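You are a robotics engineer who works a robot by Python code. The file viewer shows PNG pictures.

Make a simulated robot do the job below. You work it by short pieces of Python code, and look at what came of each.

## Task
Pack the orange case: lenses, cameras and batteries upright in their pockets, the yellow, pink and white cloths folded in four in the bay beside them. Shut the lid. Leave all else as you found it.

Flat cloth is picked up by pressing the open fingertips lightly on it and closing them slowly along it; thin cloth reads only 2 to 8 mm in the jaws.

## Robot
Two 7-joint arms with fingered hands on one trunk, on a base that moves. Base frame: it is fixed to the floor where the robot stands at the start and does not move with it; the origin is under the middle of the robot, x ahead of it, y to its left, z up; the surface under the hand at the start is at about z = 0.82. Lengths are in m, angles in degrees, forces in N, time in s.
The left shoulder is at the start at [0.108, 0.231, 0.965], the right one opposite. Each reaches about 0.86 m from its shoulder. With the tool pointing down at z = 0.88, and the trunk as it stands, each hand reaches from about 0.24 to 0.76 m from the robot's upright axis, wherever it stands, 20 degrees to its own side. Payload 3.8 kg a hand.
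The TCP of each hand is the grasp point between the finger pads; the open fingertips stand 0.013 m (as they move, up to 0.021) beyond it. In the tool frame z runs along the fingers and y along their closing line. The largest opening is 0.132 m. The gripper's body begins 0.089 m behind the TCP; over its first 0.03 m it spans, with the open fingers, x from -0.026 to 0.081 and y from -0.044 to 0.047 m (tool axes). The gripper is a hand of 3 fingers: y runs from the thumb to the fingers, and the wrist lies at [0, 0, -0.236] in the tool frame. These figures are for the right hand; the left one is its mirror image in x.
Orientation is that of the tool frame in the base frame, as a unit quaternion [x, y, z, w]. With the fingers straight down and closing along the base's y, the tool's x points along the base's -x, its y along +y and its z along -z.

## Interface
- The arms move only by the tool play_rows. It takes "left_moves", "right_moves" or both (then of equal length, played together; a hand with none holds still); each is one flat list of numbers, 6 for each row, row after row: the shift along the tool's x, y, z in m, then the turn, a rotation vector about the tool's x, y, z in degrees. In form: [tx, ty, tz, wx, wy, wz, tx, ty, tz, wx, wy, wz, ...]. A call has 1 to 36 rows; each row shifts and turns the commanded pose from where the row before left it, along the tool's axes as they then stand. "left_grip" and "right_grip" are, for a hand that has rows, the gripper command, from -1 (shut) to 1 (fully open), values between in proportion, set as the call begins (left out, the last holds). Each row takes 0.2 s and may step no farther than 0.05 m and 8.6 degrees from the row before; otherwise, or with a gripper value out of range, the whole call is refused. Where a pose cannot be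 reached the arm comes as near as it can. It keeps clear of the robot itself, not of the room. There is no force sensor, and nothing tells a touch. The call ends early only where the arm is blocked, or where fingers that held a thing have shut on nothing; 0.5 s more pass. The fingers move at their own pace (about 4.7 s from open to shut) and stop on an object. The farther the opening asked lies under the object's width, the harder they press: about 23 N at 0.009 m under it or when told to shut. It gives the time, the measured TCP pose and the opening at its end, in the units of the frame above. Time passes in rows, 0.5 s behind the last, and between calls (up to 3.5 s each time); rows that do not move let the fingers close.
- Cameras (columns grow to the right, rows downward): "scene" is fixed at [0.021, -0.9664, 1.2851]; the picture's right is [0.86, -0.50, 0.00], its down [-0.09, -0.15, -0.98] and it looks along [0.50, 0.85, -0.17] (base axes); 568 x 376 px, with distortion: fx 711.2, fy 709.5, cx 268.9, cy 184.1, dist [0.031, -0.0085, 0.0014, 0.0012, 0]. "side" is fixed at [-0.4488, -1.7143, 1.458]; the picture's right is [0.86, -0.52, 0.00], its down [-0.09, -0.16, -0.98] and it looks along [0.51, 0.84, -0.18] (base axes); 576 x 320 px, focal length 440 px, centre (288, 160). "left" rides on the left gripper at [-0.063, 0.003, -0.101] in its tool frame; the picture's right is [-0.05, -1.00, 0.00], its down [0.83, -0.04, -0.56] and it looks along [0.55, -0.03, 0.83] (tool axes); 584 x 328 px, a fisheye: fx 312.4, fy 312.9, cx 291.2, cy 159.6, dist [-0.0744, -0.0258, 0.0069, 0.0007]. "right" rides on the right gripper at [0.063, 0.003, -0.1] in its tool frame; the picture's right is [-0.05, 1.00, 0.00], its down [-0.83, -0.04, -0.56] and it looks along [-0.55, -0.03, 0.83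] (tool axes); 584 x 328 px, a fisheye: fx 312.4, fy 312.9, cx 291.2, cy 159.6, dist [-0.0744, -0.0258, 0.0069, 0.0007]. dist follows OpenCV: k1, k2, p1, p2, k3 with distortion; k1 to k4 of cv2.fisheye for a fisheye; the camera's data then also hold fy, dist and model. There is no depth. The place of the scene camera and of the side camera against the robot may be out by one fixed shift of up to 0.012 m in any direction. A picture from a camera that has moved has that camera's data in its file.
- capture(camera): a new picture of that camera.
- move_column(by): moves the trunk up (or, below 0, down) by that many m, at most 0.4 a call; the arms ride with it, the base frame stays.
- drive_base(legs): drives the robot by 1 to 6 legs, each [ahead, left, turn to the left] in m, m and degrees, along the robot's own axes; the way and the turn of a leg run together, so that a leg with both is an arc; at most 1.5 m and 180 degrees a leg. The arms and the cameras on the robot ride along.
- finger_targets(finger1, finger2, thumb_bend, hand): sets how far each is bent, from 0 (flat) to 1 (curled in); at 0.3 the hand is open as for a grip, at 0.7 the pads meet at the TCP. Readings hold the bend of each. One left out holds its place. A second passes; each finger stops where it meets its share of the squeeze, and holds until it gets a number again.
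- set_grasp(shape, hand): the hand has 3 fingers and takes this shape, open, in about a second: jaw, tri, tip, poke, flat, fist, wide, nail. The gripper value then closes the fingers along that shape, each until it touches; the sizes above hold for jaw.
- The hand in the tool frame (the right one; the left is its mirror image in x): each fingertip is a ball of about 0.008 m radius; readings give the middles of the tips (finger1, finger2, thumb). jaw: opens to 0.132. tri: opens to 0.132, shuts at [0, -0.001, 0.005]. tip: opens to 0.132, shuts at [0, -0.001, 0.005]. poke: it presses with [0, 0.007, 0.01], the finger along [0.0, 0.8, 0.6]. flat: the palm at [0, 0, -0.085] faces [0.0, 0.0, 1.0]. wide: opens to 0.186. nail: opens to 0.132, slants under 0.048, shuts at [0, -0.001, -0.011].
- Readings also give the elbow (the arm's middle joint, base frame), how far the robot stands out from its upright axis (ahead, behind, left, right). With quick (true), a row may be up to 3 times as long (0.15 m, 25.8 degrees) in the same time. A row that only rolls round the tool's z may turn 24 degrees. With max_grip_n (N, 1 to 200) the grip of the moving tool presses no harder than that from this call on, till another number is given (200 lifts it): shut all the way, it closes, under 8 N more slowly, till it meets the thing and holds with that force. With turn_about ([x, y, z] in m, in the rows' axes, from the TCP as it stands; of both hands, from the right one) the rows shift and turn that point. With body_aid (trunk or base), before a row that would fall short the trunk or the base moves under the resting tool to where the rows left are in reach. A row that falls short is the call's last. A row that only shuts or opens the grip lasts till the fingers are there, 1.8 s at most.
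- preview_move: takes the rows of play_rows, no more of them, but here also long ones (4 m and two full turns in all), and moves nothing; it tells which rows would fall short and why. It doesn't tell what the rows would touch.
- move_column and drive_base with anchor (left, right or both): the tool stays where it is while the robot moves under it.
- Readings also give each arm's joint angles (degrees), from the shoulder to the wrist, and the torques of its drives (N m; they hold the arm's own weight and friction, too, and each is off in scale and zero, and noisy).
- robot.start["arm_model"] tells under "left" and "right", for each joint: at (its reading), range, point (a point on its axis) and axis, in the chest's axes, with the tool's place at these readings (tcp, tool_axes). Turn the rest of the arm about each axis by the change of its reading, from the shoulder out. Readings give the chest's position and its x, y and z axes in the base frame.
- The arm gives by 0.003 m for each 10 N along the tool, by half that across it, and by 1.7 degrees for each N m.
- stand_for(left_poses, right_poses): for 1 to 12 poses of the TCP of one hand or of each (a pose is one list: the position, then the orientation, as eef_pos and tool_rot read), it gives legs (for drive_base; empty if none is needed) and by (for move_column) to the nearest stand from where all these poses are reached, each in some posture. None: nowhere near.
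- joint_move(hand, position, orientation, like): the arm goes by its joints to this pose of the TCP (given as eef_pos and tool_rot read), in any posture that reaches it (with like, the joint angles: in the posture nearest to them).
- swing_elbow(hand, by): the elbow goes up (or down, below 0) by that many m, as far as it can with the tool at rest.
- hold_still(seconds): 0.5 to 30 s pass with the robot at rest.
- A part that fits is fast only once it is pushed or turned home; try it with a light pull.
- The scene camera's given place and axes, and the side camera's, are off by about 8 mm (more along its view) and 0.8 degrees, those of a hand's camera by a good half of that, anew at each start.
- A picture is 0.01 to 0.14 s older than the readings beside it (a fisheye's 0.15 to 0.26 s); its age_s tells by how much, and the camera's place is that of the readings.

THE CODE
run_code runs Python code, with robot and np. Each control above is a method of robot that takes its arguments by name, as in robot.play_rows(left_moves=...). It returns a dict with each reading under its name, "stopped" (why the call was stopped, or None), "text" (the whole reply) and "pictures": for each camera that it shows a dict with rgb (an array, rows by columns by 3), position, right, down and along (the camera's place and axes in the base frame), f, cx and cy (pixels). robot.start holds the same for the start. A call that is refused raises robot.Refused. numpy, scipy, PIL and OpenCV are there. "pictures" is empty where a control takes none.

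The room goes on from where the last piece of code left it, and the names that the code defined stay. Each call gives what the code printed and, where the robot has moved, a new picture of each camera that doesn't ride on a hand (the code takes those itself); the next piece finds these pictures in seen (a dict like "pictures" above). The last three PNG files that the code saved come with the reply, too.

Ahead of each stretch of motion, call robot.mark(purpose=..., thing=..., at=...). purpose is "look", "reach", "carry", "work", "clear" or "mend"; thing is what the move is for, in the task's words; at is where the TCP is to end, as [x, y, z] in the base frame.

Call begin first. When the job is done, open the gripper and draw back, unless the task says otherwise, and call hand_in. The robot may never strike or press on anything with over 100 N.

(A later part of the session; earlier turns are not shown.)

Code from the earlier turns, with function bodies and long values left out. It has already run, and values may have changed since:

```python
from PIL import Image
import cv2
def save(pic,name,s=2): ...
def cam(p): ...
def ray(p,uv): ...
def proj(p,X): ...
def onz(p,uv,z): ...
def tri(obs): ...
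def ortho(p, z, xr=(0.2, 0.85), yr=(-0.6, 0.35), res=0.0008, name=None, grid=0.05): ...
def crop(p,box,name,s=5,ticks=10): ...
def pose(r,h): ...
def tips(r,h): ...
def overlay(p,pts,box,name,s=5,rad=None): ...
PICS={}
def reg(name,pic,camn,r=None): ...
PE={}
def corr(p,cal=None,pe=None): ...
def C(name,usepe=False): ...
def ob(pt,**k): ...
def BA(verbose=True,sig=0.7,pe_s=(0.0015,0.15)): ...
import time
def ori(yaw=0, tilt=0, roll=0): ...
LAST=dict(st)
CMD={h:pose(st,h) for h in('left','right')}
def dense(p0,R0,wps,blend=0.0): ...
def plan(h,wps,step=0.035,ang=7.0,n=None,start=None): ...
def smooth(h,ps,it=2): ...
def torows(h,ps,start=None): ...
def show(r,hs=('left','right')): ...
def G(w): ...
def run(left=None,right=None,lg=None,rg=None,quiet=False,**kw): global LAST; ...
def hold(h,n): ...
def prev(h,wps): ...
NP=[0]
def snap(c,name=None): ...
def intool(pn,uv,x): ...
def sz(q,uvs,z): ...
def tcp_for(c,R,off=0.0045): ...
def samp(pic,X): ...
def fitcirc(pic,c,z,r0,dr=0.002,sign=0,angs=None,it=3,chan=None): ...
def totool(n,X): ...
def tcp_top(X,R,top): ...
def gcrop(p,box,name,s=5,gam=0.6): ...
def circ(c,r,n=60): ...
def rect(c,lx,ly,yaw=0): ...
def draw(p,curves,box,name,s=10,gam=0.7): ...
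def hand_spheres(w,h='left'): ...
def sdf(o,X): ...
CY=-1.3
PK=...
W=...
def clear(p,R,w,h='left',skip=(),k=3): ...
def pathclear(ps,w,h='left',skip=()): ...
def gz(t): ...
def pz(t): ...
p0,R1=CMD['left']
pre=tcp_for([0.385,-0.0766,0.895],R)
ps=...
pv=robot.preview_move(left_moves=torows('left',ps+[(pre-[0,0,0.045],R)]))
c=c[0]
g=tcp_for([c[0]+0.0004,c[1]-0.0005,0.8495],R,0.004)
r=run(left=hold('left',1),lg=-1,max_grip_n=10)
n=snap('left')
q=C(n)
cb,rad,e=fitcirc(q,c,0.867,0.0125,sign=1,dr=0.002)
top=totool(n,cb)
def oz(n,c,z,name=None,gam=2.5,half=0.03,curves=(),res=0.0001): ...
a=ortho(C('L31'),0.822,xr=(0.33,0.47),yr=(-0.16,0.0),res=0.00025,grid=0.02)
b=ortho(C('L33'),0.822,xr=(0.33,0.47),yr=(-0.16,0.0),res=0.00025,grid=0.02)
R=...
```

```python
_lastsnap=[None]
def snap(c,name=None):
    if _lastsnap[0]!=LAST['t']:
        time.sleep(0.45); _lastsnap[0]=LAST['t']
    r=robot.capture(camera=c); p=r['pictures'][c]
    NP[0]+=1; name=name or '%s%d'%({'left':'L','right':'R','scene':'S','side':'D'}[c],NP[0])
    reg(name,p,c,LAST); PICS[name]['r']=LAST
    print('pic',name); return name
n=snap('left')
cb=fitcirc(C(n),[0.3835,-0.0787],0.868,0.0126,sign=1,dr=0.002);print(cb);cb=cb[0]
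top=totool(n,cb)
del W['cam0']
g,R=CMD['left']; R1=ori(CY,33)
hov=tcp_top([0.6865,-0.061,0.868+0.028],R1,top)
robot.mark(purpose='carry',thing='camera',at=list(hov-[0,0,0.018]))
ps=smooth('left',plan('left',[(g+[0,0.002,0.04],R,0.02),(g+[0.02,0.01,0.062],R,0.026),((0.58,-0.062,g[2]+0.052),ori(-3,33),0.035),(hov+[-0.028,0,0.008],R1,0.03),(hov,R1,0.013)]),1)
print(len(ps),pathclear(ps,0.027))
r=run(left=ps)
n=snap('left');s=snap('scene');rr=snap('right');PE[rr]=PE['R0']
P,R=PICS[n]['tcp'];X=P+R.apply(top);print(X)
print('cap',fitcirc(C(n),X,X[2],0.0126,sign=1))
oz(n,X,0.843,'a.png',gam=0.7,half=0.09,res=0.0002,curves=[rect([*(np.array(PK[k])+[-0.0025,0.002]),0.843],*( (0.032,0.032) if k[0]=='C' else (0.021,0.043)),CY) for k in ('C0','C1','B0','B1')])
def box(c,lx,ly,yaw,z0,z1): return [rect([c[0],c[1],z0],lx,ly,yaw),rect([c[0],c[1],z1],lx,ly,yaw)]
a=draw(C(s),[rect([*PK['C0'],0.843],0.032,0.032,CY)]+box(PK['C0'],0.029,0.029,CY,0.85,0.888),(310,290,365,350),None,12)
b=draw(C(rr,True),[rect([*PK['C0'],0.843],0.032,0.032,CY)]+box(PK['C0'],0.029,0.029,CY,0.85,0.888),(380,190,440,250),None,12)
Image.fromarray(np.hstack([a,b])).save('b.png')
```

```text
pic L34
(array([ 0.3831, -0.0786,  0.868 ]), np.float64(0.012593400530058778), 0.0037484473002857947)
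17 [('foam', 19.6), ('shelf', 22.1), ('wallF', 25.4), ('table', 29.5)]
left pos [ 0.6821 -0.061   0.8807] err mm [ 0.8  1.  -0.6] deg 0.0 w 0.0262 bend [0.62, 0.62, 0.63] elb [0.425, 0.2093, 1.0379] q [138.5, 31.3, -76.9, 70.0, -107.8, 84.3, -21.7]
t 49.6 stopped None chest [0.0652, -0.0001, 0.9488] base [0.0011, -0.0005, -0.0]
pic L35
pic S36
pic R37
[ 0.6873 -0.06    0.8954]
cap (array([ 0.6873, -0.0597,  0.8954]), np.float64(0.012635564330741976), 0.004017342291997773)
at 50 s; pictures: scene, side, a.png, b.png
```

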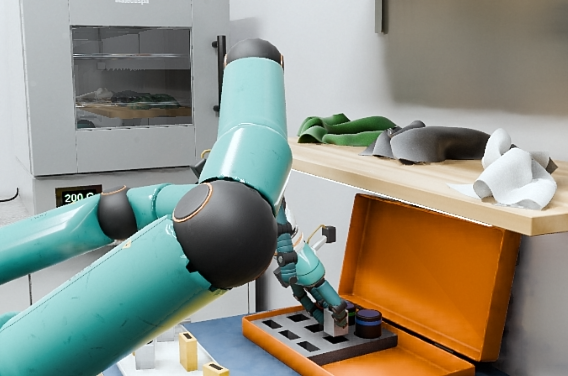

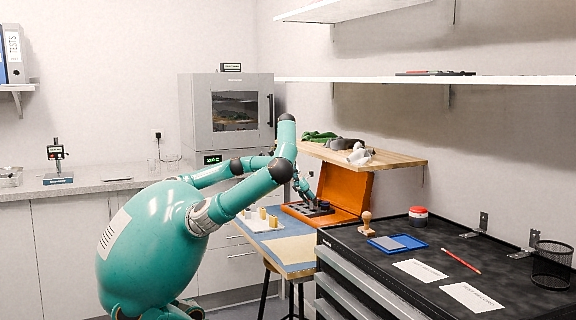

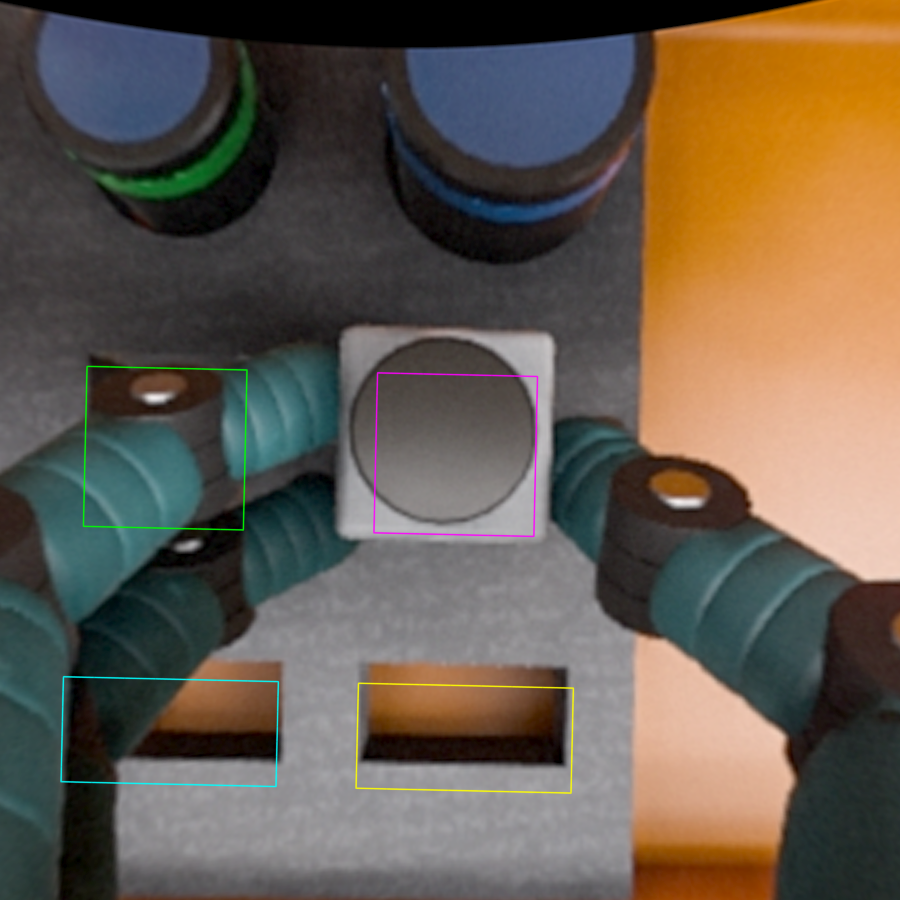

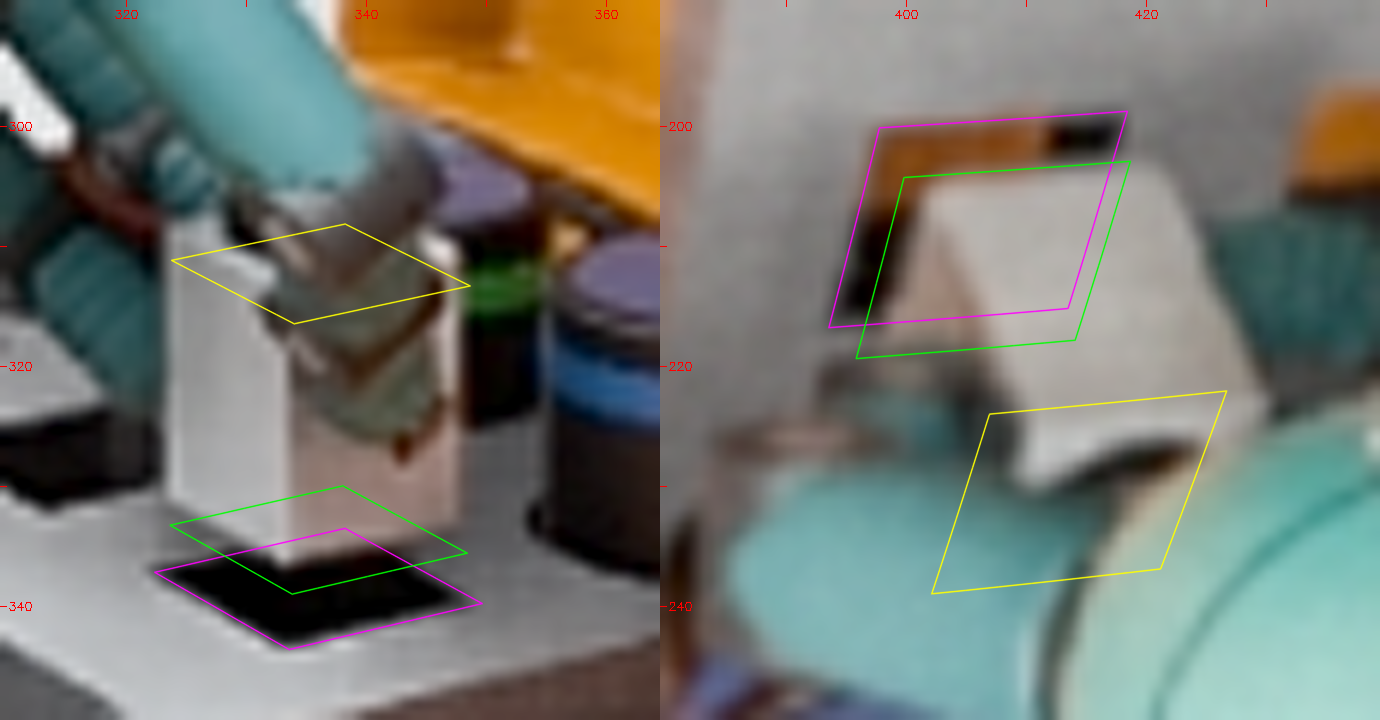

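```python
qs,qr=C('S36'),C('R37',True)
def rel(qs,qr,items,pockets):
    I=np.array([tri([(qs,a),(qr,b)])[0] for a,b in items]); Pk=np.array([tri([(qs,a),(qr,b)])[0] for a,b in pockets])
    print(I,'\n',Pk); print('item-pocket',((I[0]+I[-1])/2-(Pk[0]+Pk[-1])/2)*1000)
rel(qs,qr,[((323.3,331),(421,203)),((333.7,336.7),(401.5,205.3)),((347.5,333),(397.5,218.5))],[((322.3,337),(418.3,198.8)),((333.5,343.6),(397.7,200.2)),((349.7,339.7),(393.7,216.7))])
gcrop(PICS['L35'],(180,220,360,300),'a.png',7,0.7)
```

```text
[[ 0.6749 -0.0455  0.8522]
 [ 0.6746 -0.0754  0.8527]
 [ 0.7004 -0.077   0.8535]] 
 [[ 0.673  -0.047   0.8435]
 [ 0.6726 -0.0787  0.8431]
 [ 0.7049 -0.079   0.8428]]
item-pocket [-1.2687  1.805   9.6833]
at 50 s; pictures: a.png
```

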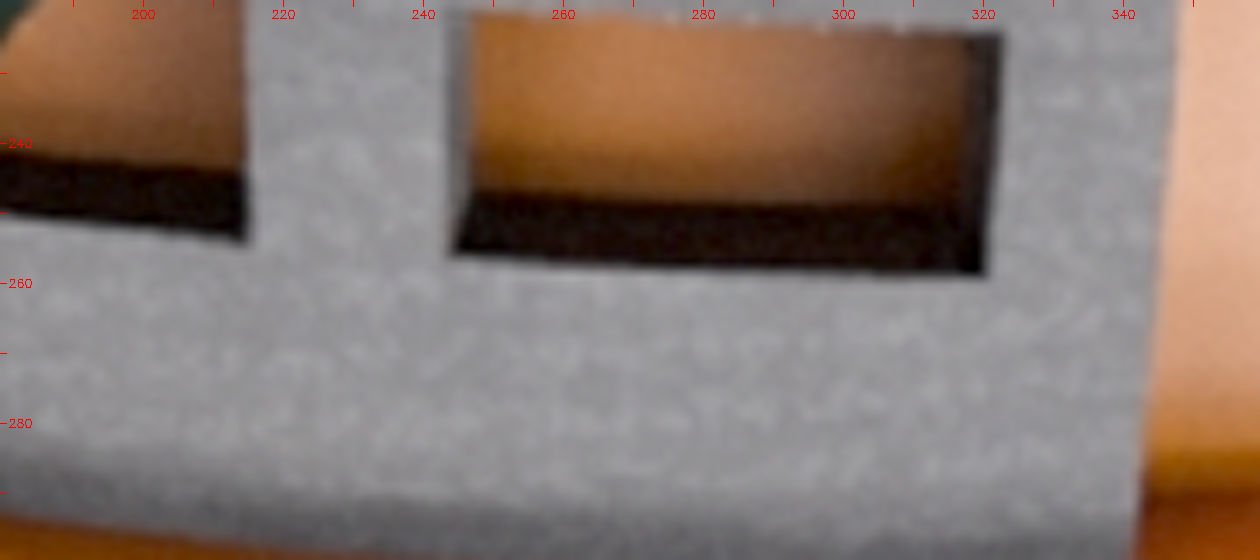

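```python
p0,R1=CMD['left']
r=run(left=plan('left',[(p0+[0.002,-0.0016,-0.0072],R1)],n=2))
def check(key,lx,ly,h,dz,sbox,rbox,off,others,gam=0.7):
    n=snap('left');s=snap('scene');rr=snap('right');PE[rr]=PE['R0']
    P,R=PICS[n]['tcp'];X=P+R.apply(top);print('top by FK',X)
    oz(n,X,0.843+off[2],'a.png',gam=gam,half=0.09,res=0.0002,curves=[rect([*(np.array(PK[k])+off[:2]),0.843],*( (0.032,0.032) if k[0]=='C' else (0.021,0.043)),CY) if k[0]!='L' else circ([*(np.array(PK[k])+off[:2]),0.843],{'L0':.0235,'L1':.019,'L2':.0165}[k]) for k in [key]+others])
    cv=[rect([*PK[key],0.843],lx+0.003,ly+0.003,CY)]+box(PK[key],lx,ly,CY,0.843+dz,0.843+dz+h)
    a=draw(C(s),cv,sbox,None,12); b=draw(C(rr,True),cv,rbox,None,12)
    Image.fromarray(np.hstack([a,b])).save('b.png')
    return n,X
n,X=check('C0',0.029,0.029,0.038,0.0025,(310,290,365,350),(380,190,440,250),[0.001,0.0019,-0.003],['C1','B0','B1','L0','L1'])
print('cap',fitcirc(C(n),X,X[2],0.0126,sign=1))
```

```text
left pos [ 0.6837 -0.0631  0.8738] err mm [ 0.4  0.5 -0.3] deg 0.1 w 0.0262 bend [0.62, 0.62, 0.63] elb [0.426, 0.2069, 1.0339] q [138.0, 30.9, -77.2, 69.6, -108.3, 83.7, -21.5]
t 50.2 stopped None chest [0.0652, -0.0002, 0.9488] base [0.0011, -0.0005, -0.0]
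pic L38
pic S39
pic R40
top by FK [ 0.6889 -0.062   0.8885]
cap (array([ 0.6893, -0.0615,  0.8885]), np.float64(0.012614169287018659), 0.007409694497939219)
at 50 s; pictures: scene, side, a.png, b.png
```

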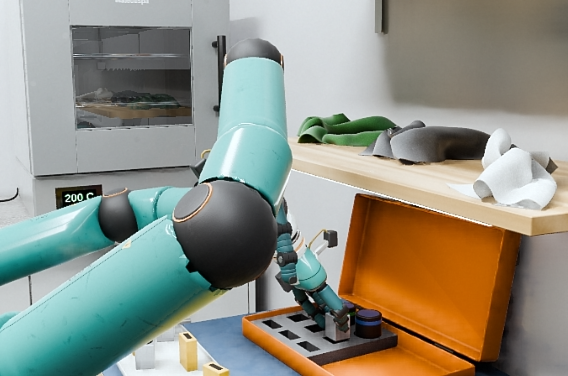

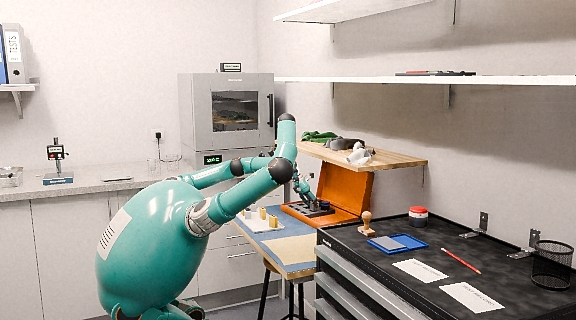

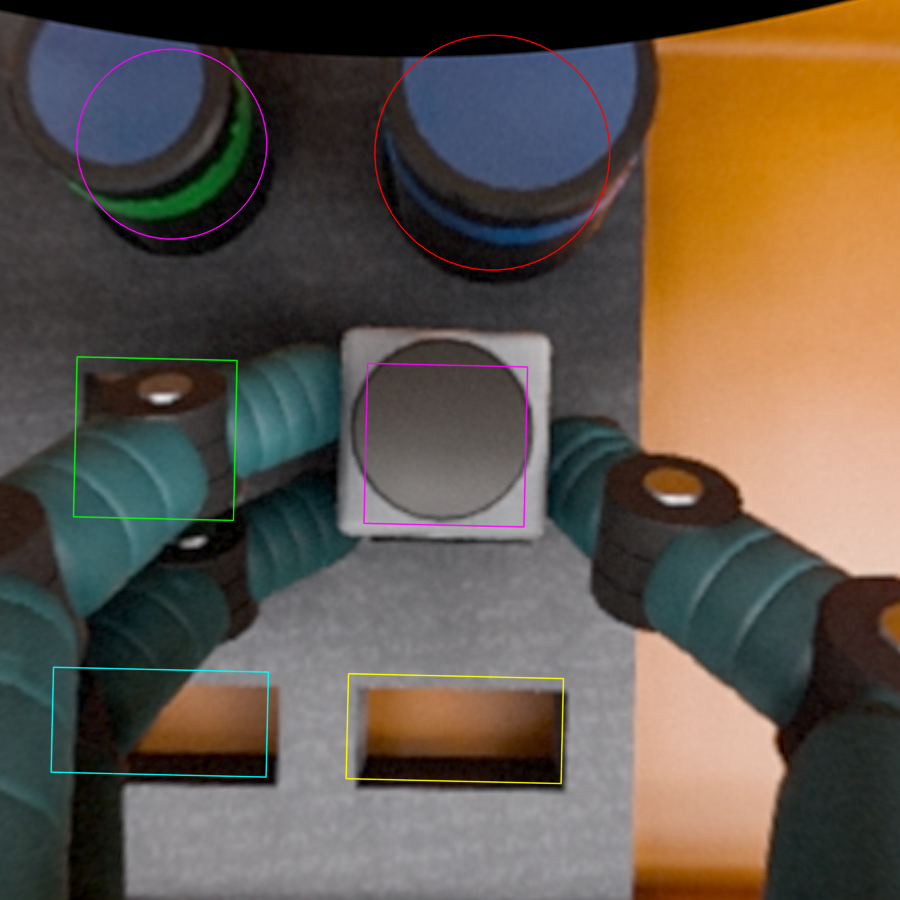

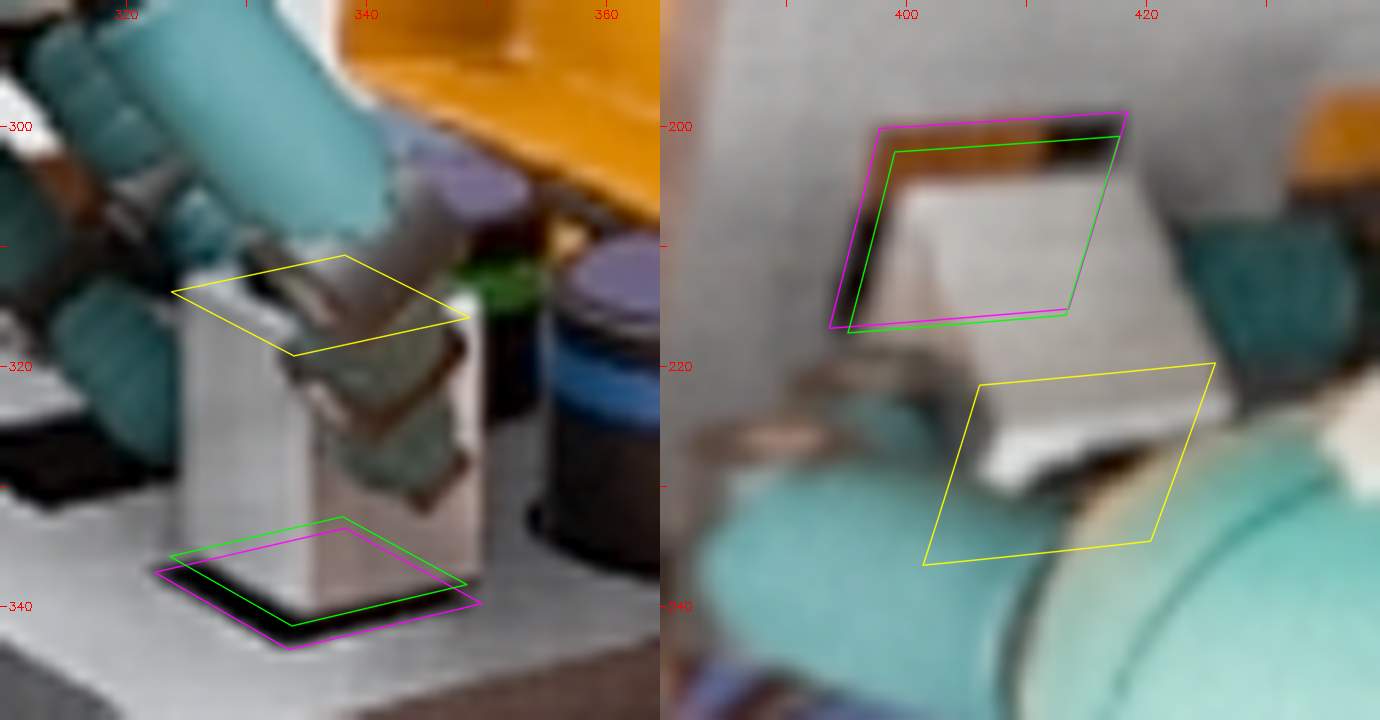

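```python
print(robot.capture(camera='left').keys(), LAST['t'])
p0,R1=CMD['left']
r=run(left=plan('left',[(p0+[-0.0022,-0.0003,-0.001],R1)])*2)
n,X=check('C0',0.029,0.029,0.038,0.002,(310,290,365,350),(380,190,440,250),[-0.0015,0.0006,-0.003],['C1','B0','B1','L0','L1'])
print('cap',fitcirc(C(n),X,X[2],0.0126,sign=1), PICS[n]['age_s'])
```

```text
dict_keys(['stopped', 'text', 'taken', 'pictures']) 50.2
left pos [ 0.6817 -0.0627  0.8735] err mm [0.6 1.2 0.4] deg 0.2 w 0.0265 bend [0.62, 0.62, 0.63] elb [0.426, 0.208, 1.034] q [137.9, 31.1, -77.2, 70.4, -108.3, 83.9, -21.0]
t 50.9 stopped None chest [0.0652, -0.0001, 0.9488] base [0.0011, -0.0005, -0.0]
pic L41
pic S42
pic R43
top by FK [ 0.6869 -0.0616  0.8882]
cap (array([ 0.6872, -0.0613,  0.8882]), np.float64(0.012615827992755915), 0.00571613199932923) 0.209
at 51 s; pictures: scene, side, a.png, b.png
```

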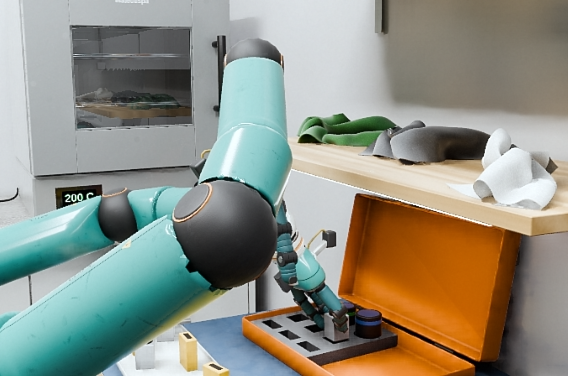

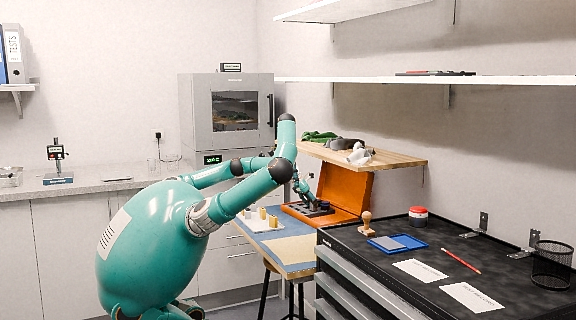

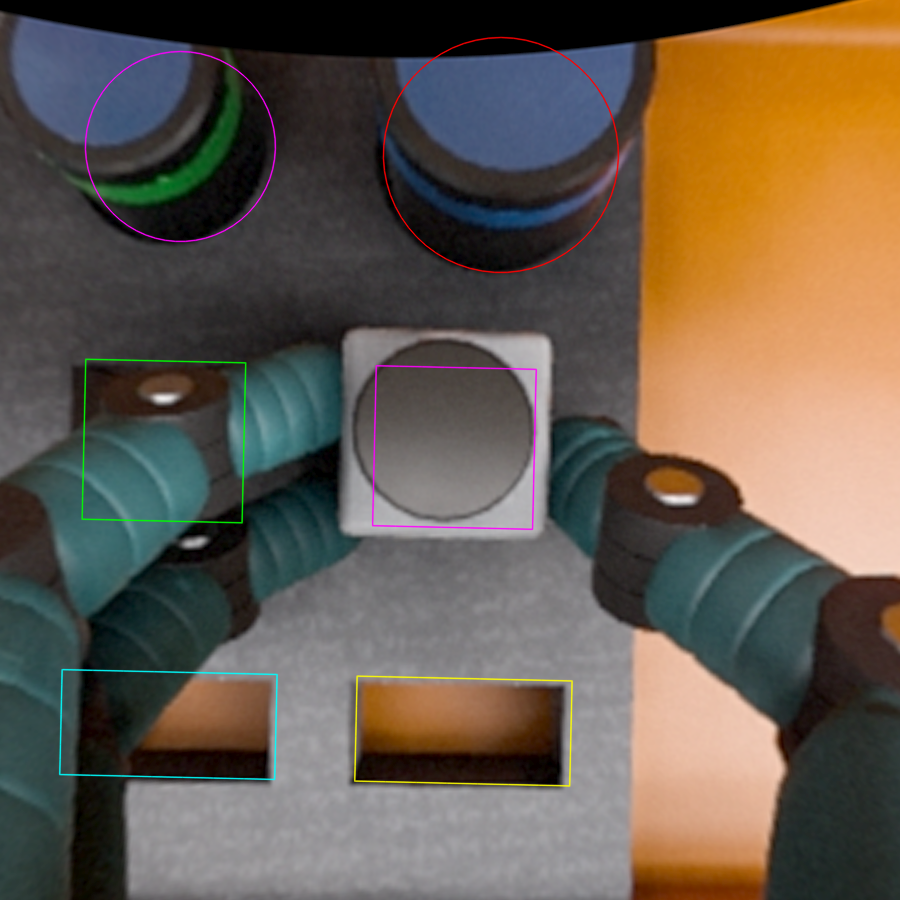

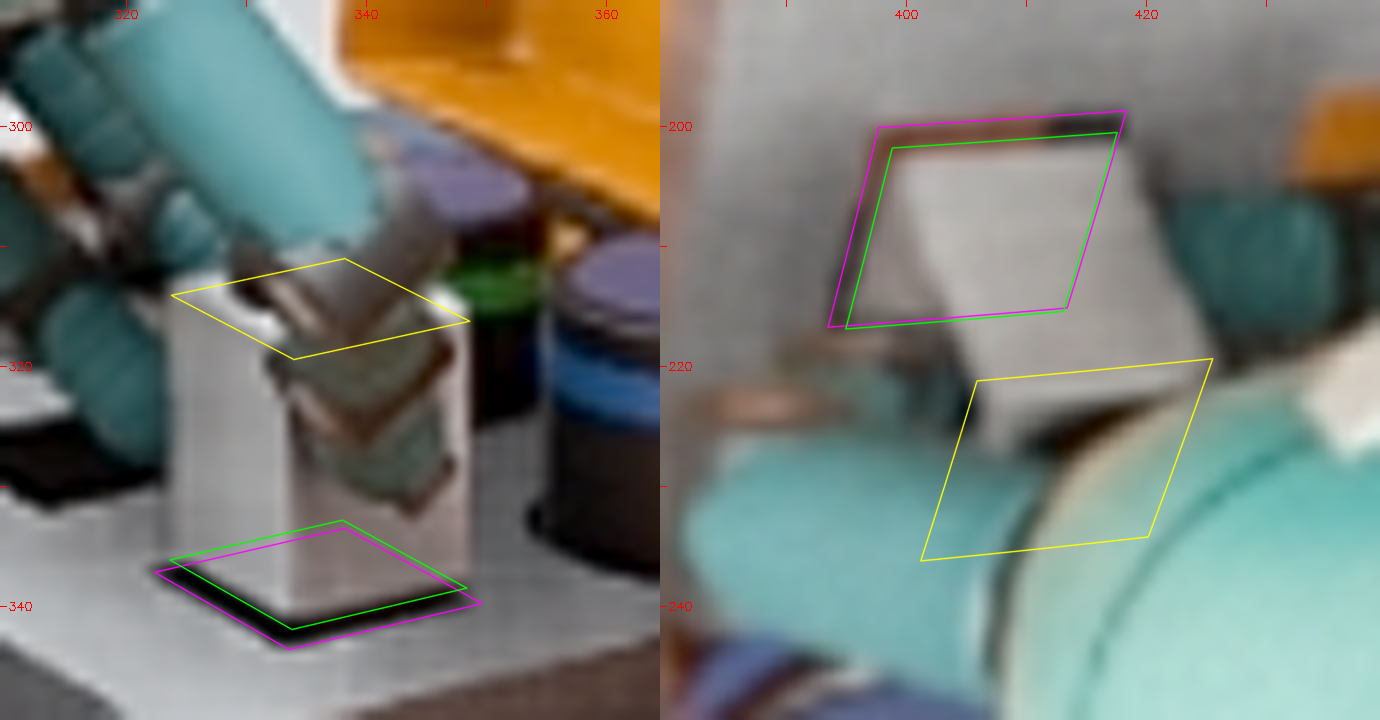

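```python
def still(ps,k=2): return list(ps)+[ps[-1]]*k
def snap(c,name=None):
    r=robot.capture(camera=c); p=r['pictures'][c]
    NP[0]+=1; name=name or '%s%d'%({'left':'L','right':'R','scene':'S','side':'D'}[c],NP[0])
    reg(name,p,c,LAST); PICS[name]['r']=LAST
    print('pic',name); return name
p0,R1=CMD['left']
r=run(left=plan('left',[(p0+[0,-0.0003,-0.0135],R1,0.0045)]))
n,X=check('C0',0.029,0.029,0.038,-0.010,(310,290,365,350),(380,190,440,250),[-0.0015,0.0016,-0.003],['C1','B0','B1','L0','L1'])
print('cap',fitcirc(C(n),X,X[2],0.0126,sign=1))
```

```text
left pos [ 0.6821 -0.0629  0.8617] err mm [1.  1.3 2.1] deg 0.3 w 0.0265 bend [0.62, 0.62, 0.63] elb [0.427, 0.2102, 1.028] q [136.9, 31.1, -77.7, 71.2, -109.2, 83.0, -20.1]
t 51.9 stopped None chest [0.0651, -0.0001, 0.9488] base [0.0011, -0.0005, -0.0]
pic L44
pic S45
pic R46
top by FK [ 0.6873 -0.0618  0.8764]
cap (array([ 0.6872, -0.062 ,  0.8764]), np.float64(0.012639996161059265), 0.0031170743011224994)
at 52 s; pictures: scene, side, a.png, b.png
```

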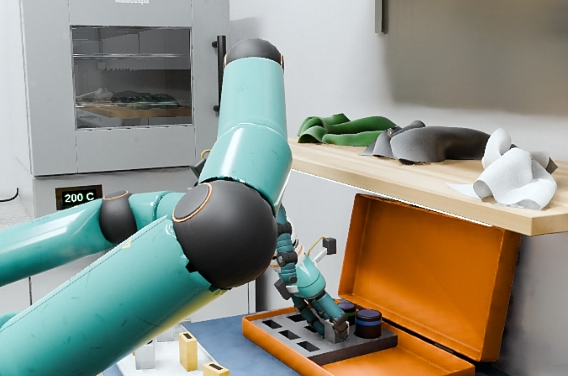

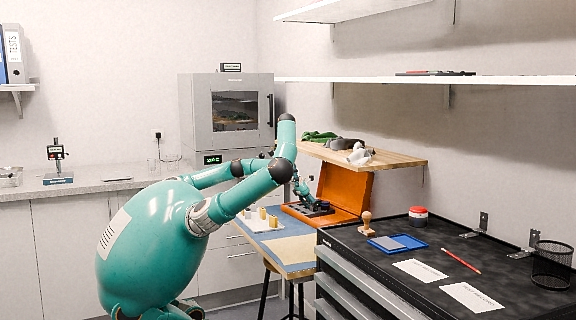

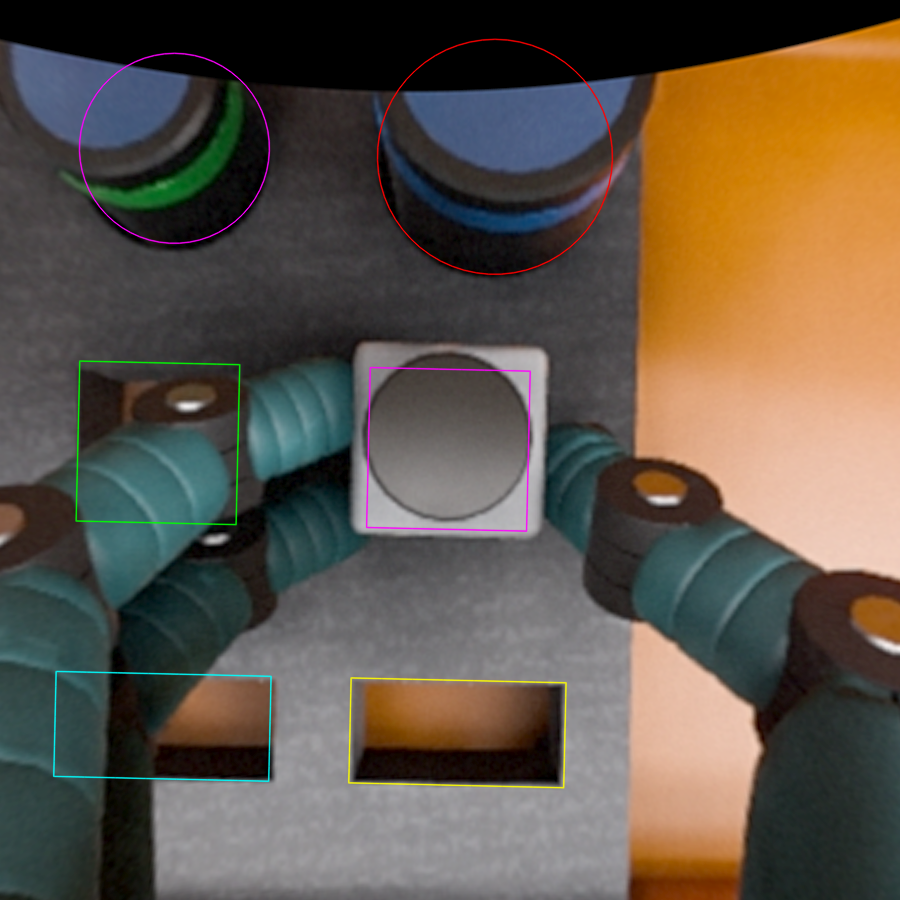

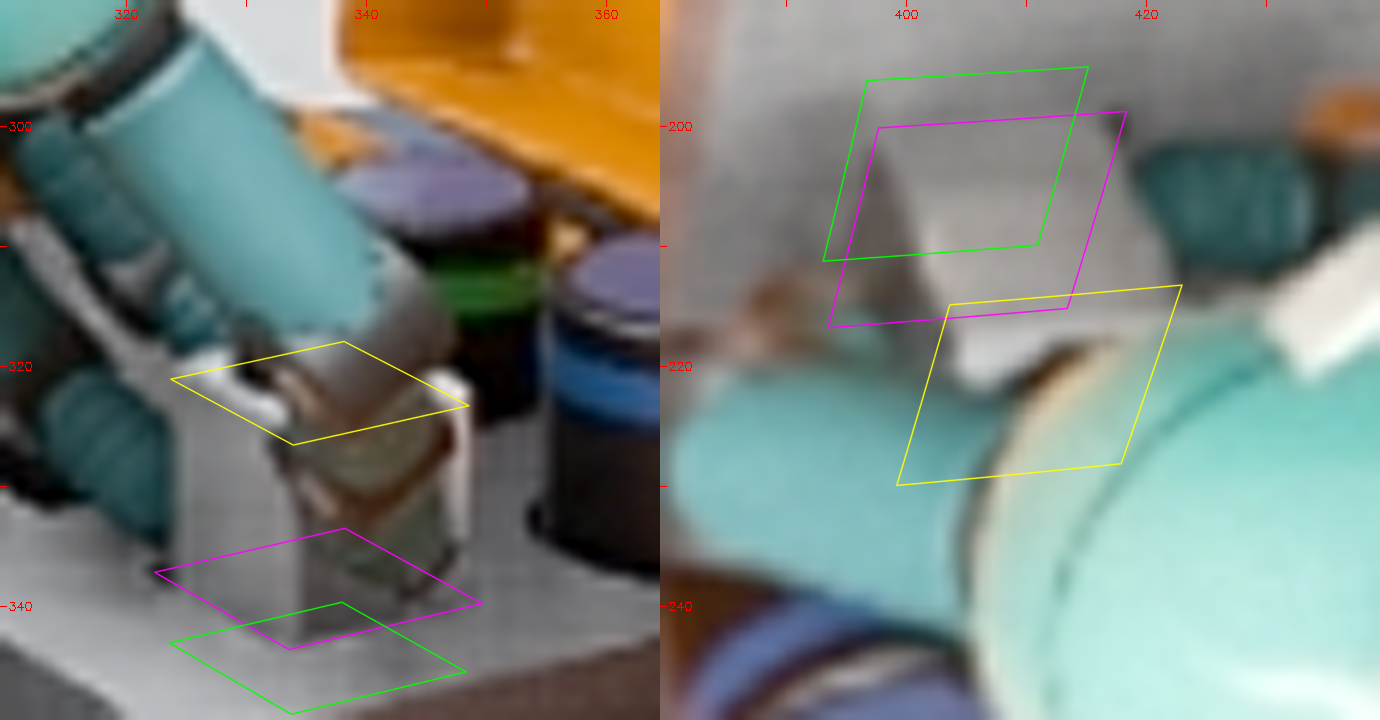

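```python
W['C0']=dict(c=PK['C0'],s=(0.029,0.029),yaw=CY,z=(0.823,0.868))
o=W['cam1']
for t in (30,33): print(t,[(o['yaw']+a,clear(tcp_for([*o['c'],0.8505],ori(o['yaw']+a,t)),ori(o['yaw']+a,t),0.037,skip=['cam1'],k=2)) for a in (-90,0,90)])
p0,R1=CMD['left']
robot.mark(purpose='clear',thing='camera',at=list(p0+[-0.02,0,0.035]))
r=run(left=still(plan('left',[(p0+[0,0,0.002],R1)]),1),lg=G(0.039),quiet=True); print(r['left_grip_width'])
R=ori(-115,32); pre=tcp_for([0.3995,0.0515,0.897],R)
ps=smooth('left',plan('left',[(p0+[-0.006,0,0.022],R1,0.02),(p0+[-0.04,0.004,0.047],ori(-8,33),0.03),((0.55,-0.005,0.925),ori(-55,33),0.04),((0.42,0.045,0.915),ori(-108,32),0.04),(pre,R,0.025)]),1)
print(len(ps),pathclear(ps,0.04,skip=['C0']))
pv=robot.preview_move(left_moves=torows('left',ps+[(pre-[0,0,0.045],R)])); print(pv['text'])
if 'every row' in pv['text']:
    robot.mark(purpose='reach',thing='camera',at=list(pre-[0,0,0.046]))
    r=run(left=still(ps))
    n=snap('left');s=snap('scene')
    save(PICS[n],'a.png',2)
    cb=fitcirc(C(n),[0.3995,0.0515],0.868,0.0126,sign=1,dr=0.005,it=5);print(cb);c=cb[0]
    oz(n,c,0.861,'c.png',curves=[rect(c,0.029,0.029,-25)])
    crop(PICS[s],(290,280,400,355),'b.png',8)
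```

```text
30 [(-115, [('bat2', 2.2), ('table', 18.1)]), (-25, [('bat3', -9.6), ('table', 18.1)]), (65, [('bat2', 8.2), ('table', 18.1)])]
33 [(-115, [('bat2', 2.0), ('table', 17.5)]), (-25, [('bat3', -8.8), ('table', 17.5)]), (65, [('bat2', 8.3), ('table', 17.5)])]
0.037
21 [('foam', 9.9), ('cam1', 21.5), ('bat2', 21.7), ('shelf', 27.7)]
every row is in reach
left fingertips at the last pose, as now bent (base frame): [[0.42, 0.032, 0.858], [0.429, 0.05, 0.846], [0.376, 0.064, 0.853]]
left pos [0.4011 0.0546 0.9015] err mm [0.6 0.9 0.7] deg 0.2 w 0.0385 bend [0.58, 0.58, 0.58] elb [0.366, 0.431, 0.9911] q [117.3, 69.7, -48.5, 115.7, -54.1, 84.3, -125.3]
t 57.6 stopped None chest [0.0653, -0.0002, 0.9482] base [0.0011, -0.0005, -0.0]
pic L47
pic S48
(array([0.4008, 0.0514, 0.868 ]), np.float64(0.012358745906796654), 0.08836844484805743)
at 58 s; pictures: scene, side, a.png, c.png, b.png
```

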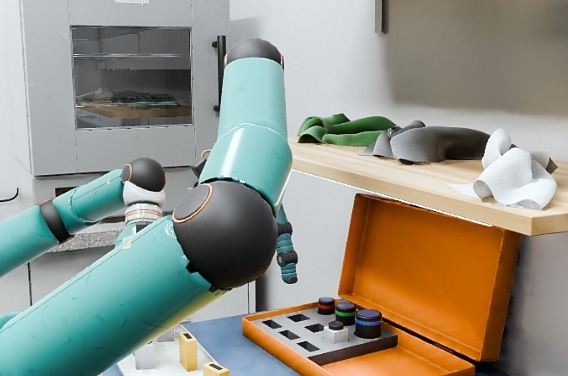

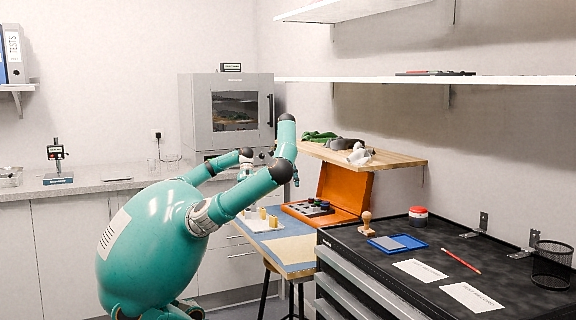

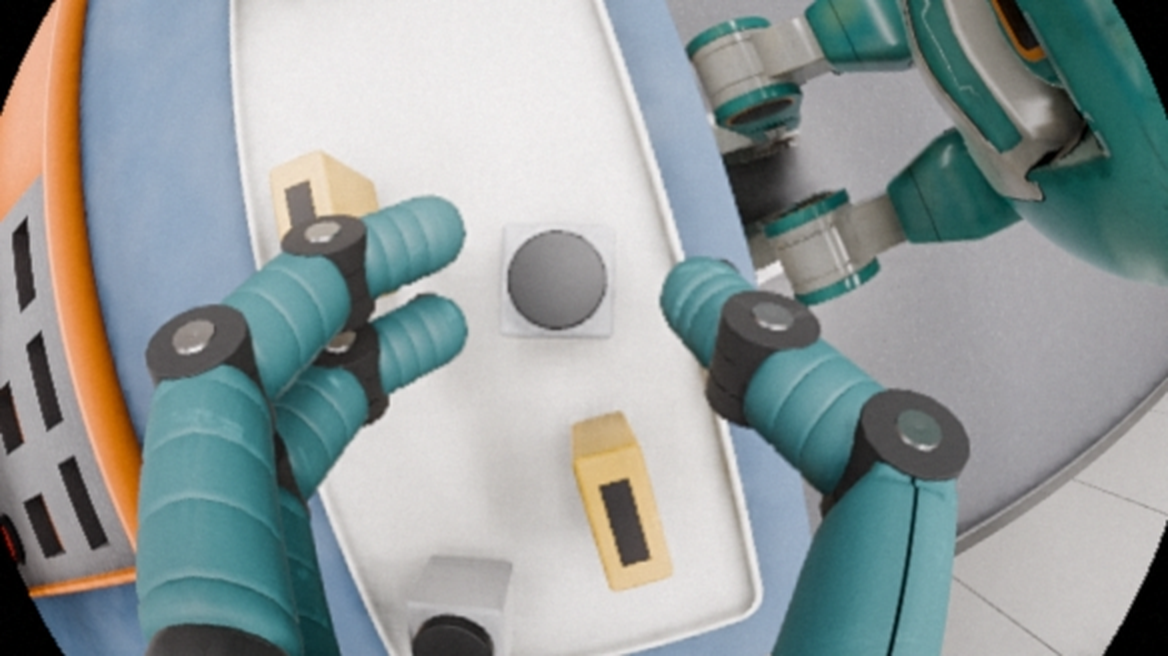

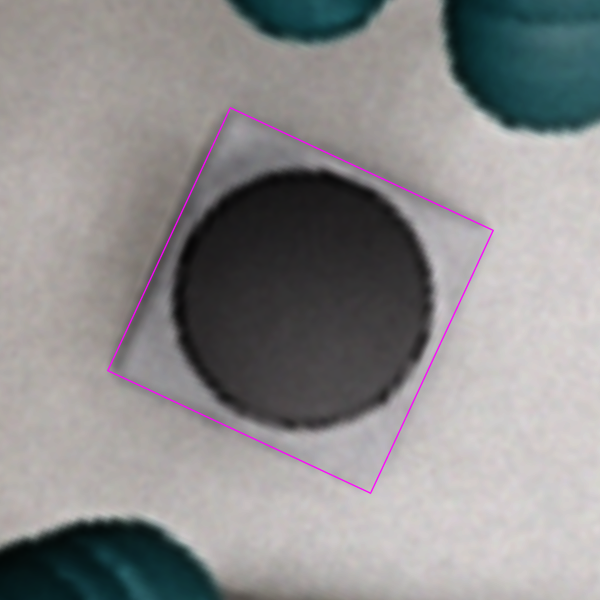

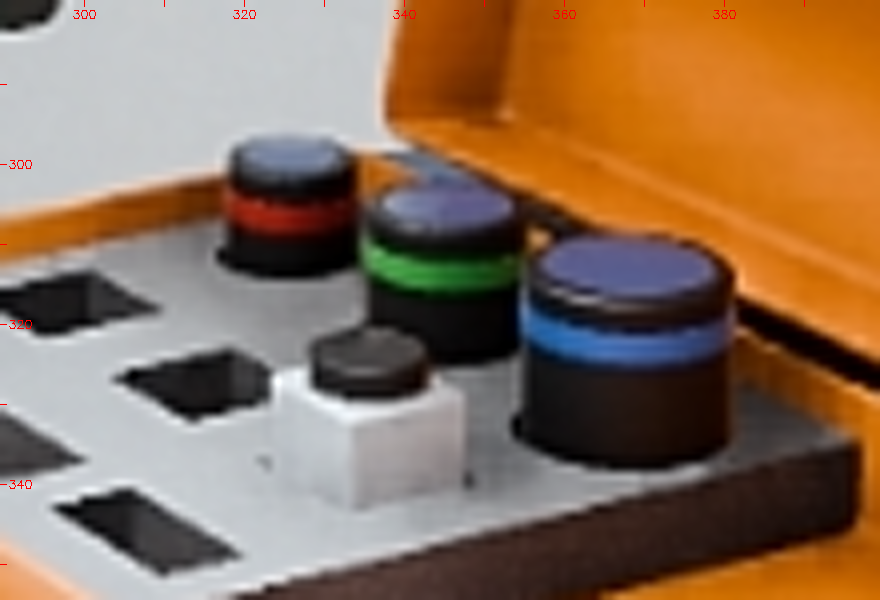

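```python
R=ori(-115,32); g=tcp_for([0.4006,0.0513,0.8515],R,0.004)-R.apply([0,0.0008,0])-[0.0003,0.0008,0]
ps=plan('left',[(g+[0,0,0.024],R,0.024),(g,R,0.012)])
print(pathclear(ps,0.035,skip=['cam1']))
r=run(left=ps,lg=G(0.035),quiet=True)
r=run(left=hold('left',1),lg=-1,max_grip_n=10)
n=snap('left');q=C(n)
cb,rad,e=fitcirc(q,[0.4006,0.0513],0.868,0.0126,sign=1,dr=0.004,it=5); print(cb,rad,e)
top=totool(n,cb); print(top,r['left_fingertips'])
oz(n,cb,0.861,'a.png',curves=[rect(cb,0.029,0.029,-25)]); save(PICS[n],'b.png',2)
```

```text
[('bat2', 2.7), ('table', 18.3), ('bat3', 21.4), ('cam2', 46.2)]
left pos [0.4003 0.0538 0.8551] err mm [-0.2  1.   0.2] deg 0.3 w 0.0272 bend [0.62, 0.62, 0.62] elb [0.363, 0.4379, 0.9682] q [111.5, 69.8, -49.8, 119.3, -59.0, 80.4, -126.7]
t 59.8 stopped None chest [0.0652, -0.0001, 0.9482] base [0.0011, -0.0005, -0.0]
pic L49
[0.3996 0.0524 0.868 ] 0.012402069363320164 0.013073466264512841
[-0.0082 -0.0001 -0.0101] [[-0.0124, 0.022, 0.0052], [0.0127, 0.0211, 0.0051], [0.0002, -0.0217, 0.0038]]
at 60 s; pictures: scene, side, a.png, b.png
```

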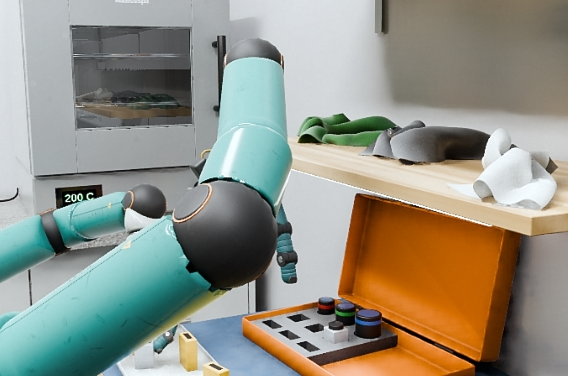

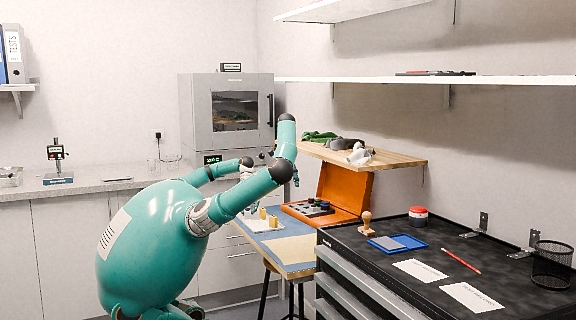

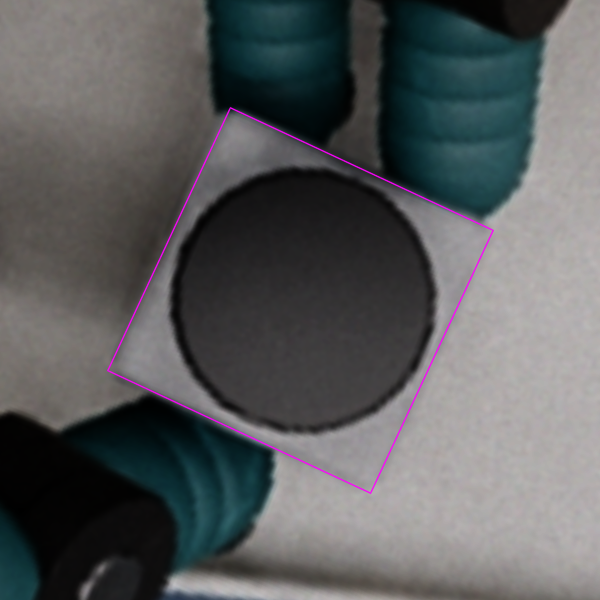

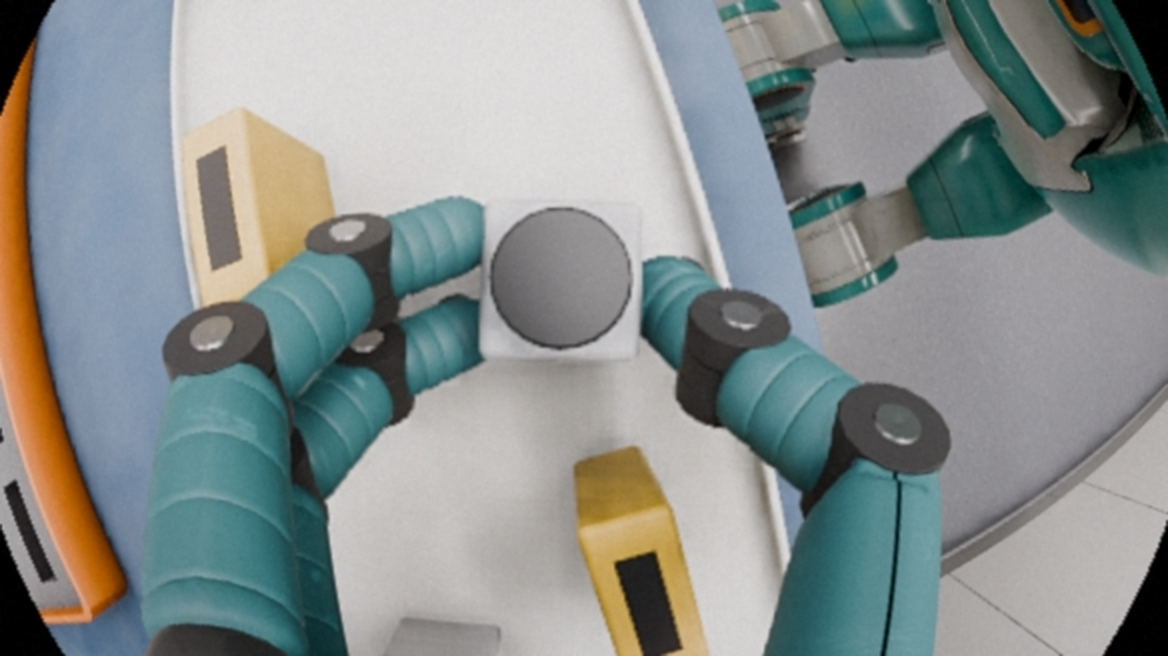

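```python
PK['C1']=(0.6899,-0.0063);PK['C2']=(0.6908,0.0503);PK['B1']=(0.6332,-0.0063);PK['B2']=(0.6341,0.052)
del W['cam1']
g,R=CMD['left']; R1=ori(-1.1,32)
hov=tcp_top([0.6874,-0.006,0.8905],R1,top)
robot.mark(purpose='carry',thing='camera',at=list(hov-[0,0,0.014]))
ps=smooth('left',plan('left',[(g+[-0.001,0,0.04],R,0.02),(g+[0.008,0.002,0.064],ori(-108,32),0.026),((0.56,0.012,g[2]+0.056),ori(-25,32),0.035),(hov+[-0.06,0.002,0.024],ori(-5,32),0.03),(hov+[-0.008,0,0.008],R1,0.026),(hov,R1,0.008)]),1)
print(len(ps),pathclear(ps,0.027))
r=run(left=still(ps))
n,X=check('C1',0.029,0.029,0.039,0.005,(290,280,345,340),(415,185,475,245),[-0.0017,0.0012,-0.003],['C2','B0','B1','B2','L1'])
print('cap',fitcirc(C(n),X,X[2],0.0126,sign=1))
```

```text
24 [('bat2', 11.3), ('C0', 12.9), ('foam', 16.0), ('shelf', 21.6)]
left pos [ 0.6861 -0.0048  0.8779] err mm [0.3 1.  0.3] deg 0.3 w 0.027 bend [0.62, 0.62, 0.62] elb [0.4252, 0.2608, 1.0339] q [136.3, 40.3, -76.1, 77.6, -106.8, 84.3, -23.1]
t 65.1 stopped None chest [0.0652, -0.0001, 0.9483] base [0.0011, -0.0005, -0.0]
pic L50
pic S51
pic R52
top by FK [ 0.6877 -0.0049  0.8908]
cap (array([ 0.6896, -0.0042,  0.8908]), np.float64(0.012470584756201794), 0.04008424804017258)
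at 65 s; pictures: scene, side, a.png, b.png
```

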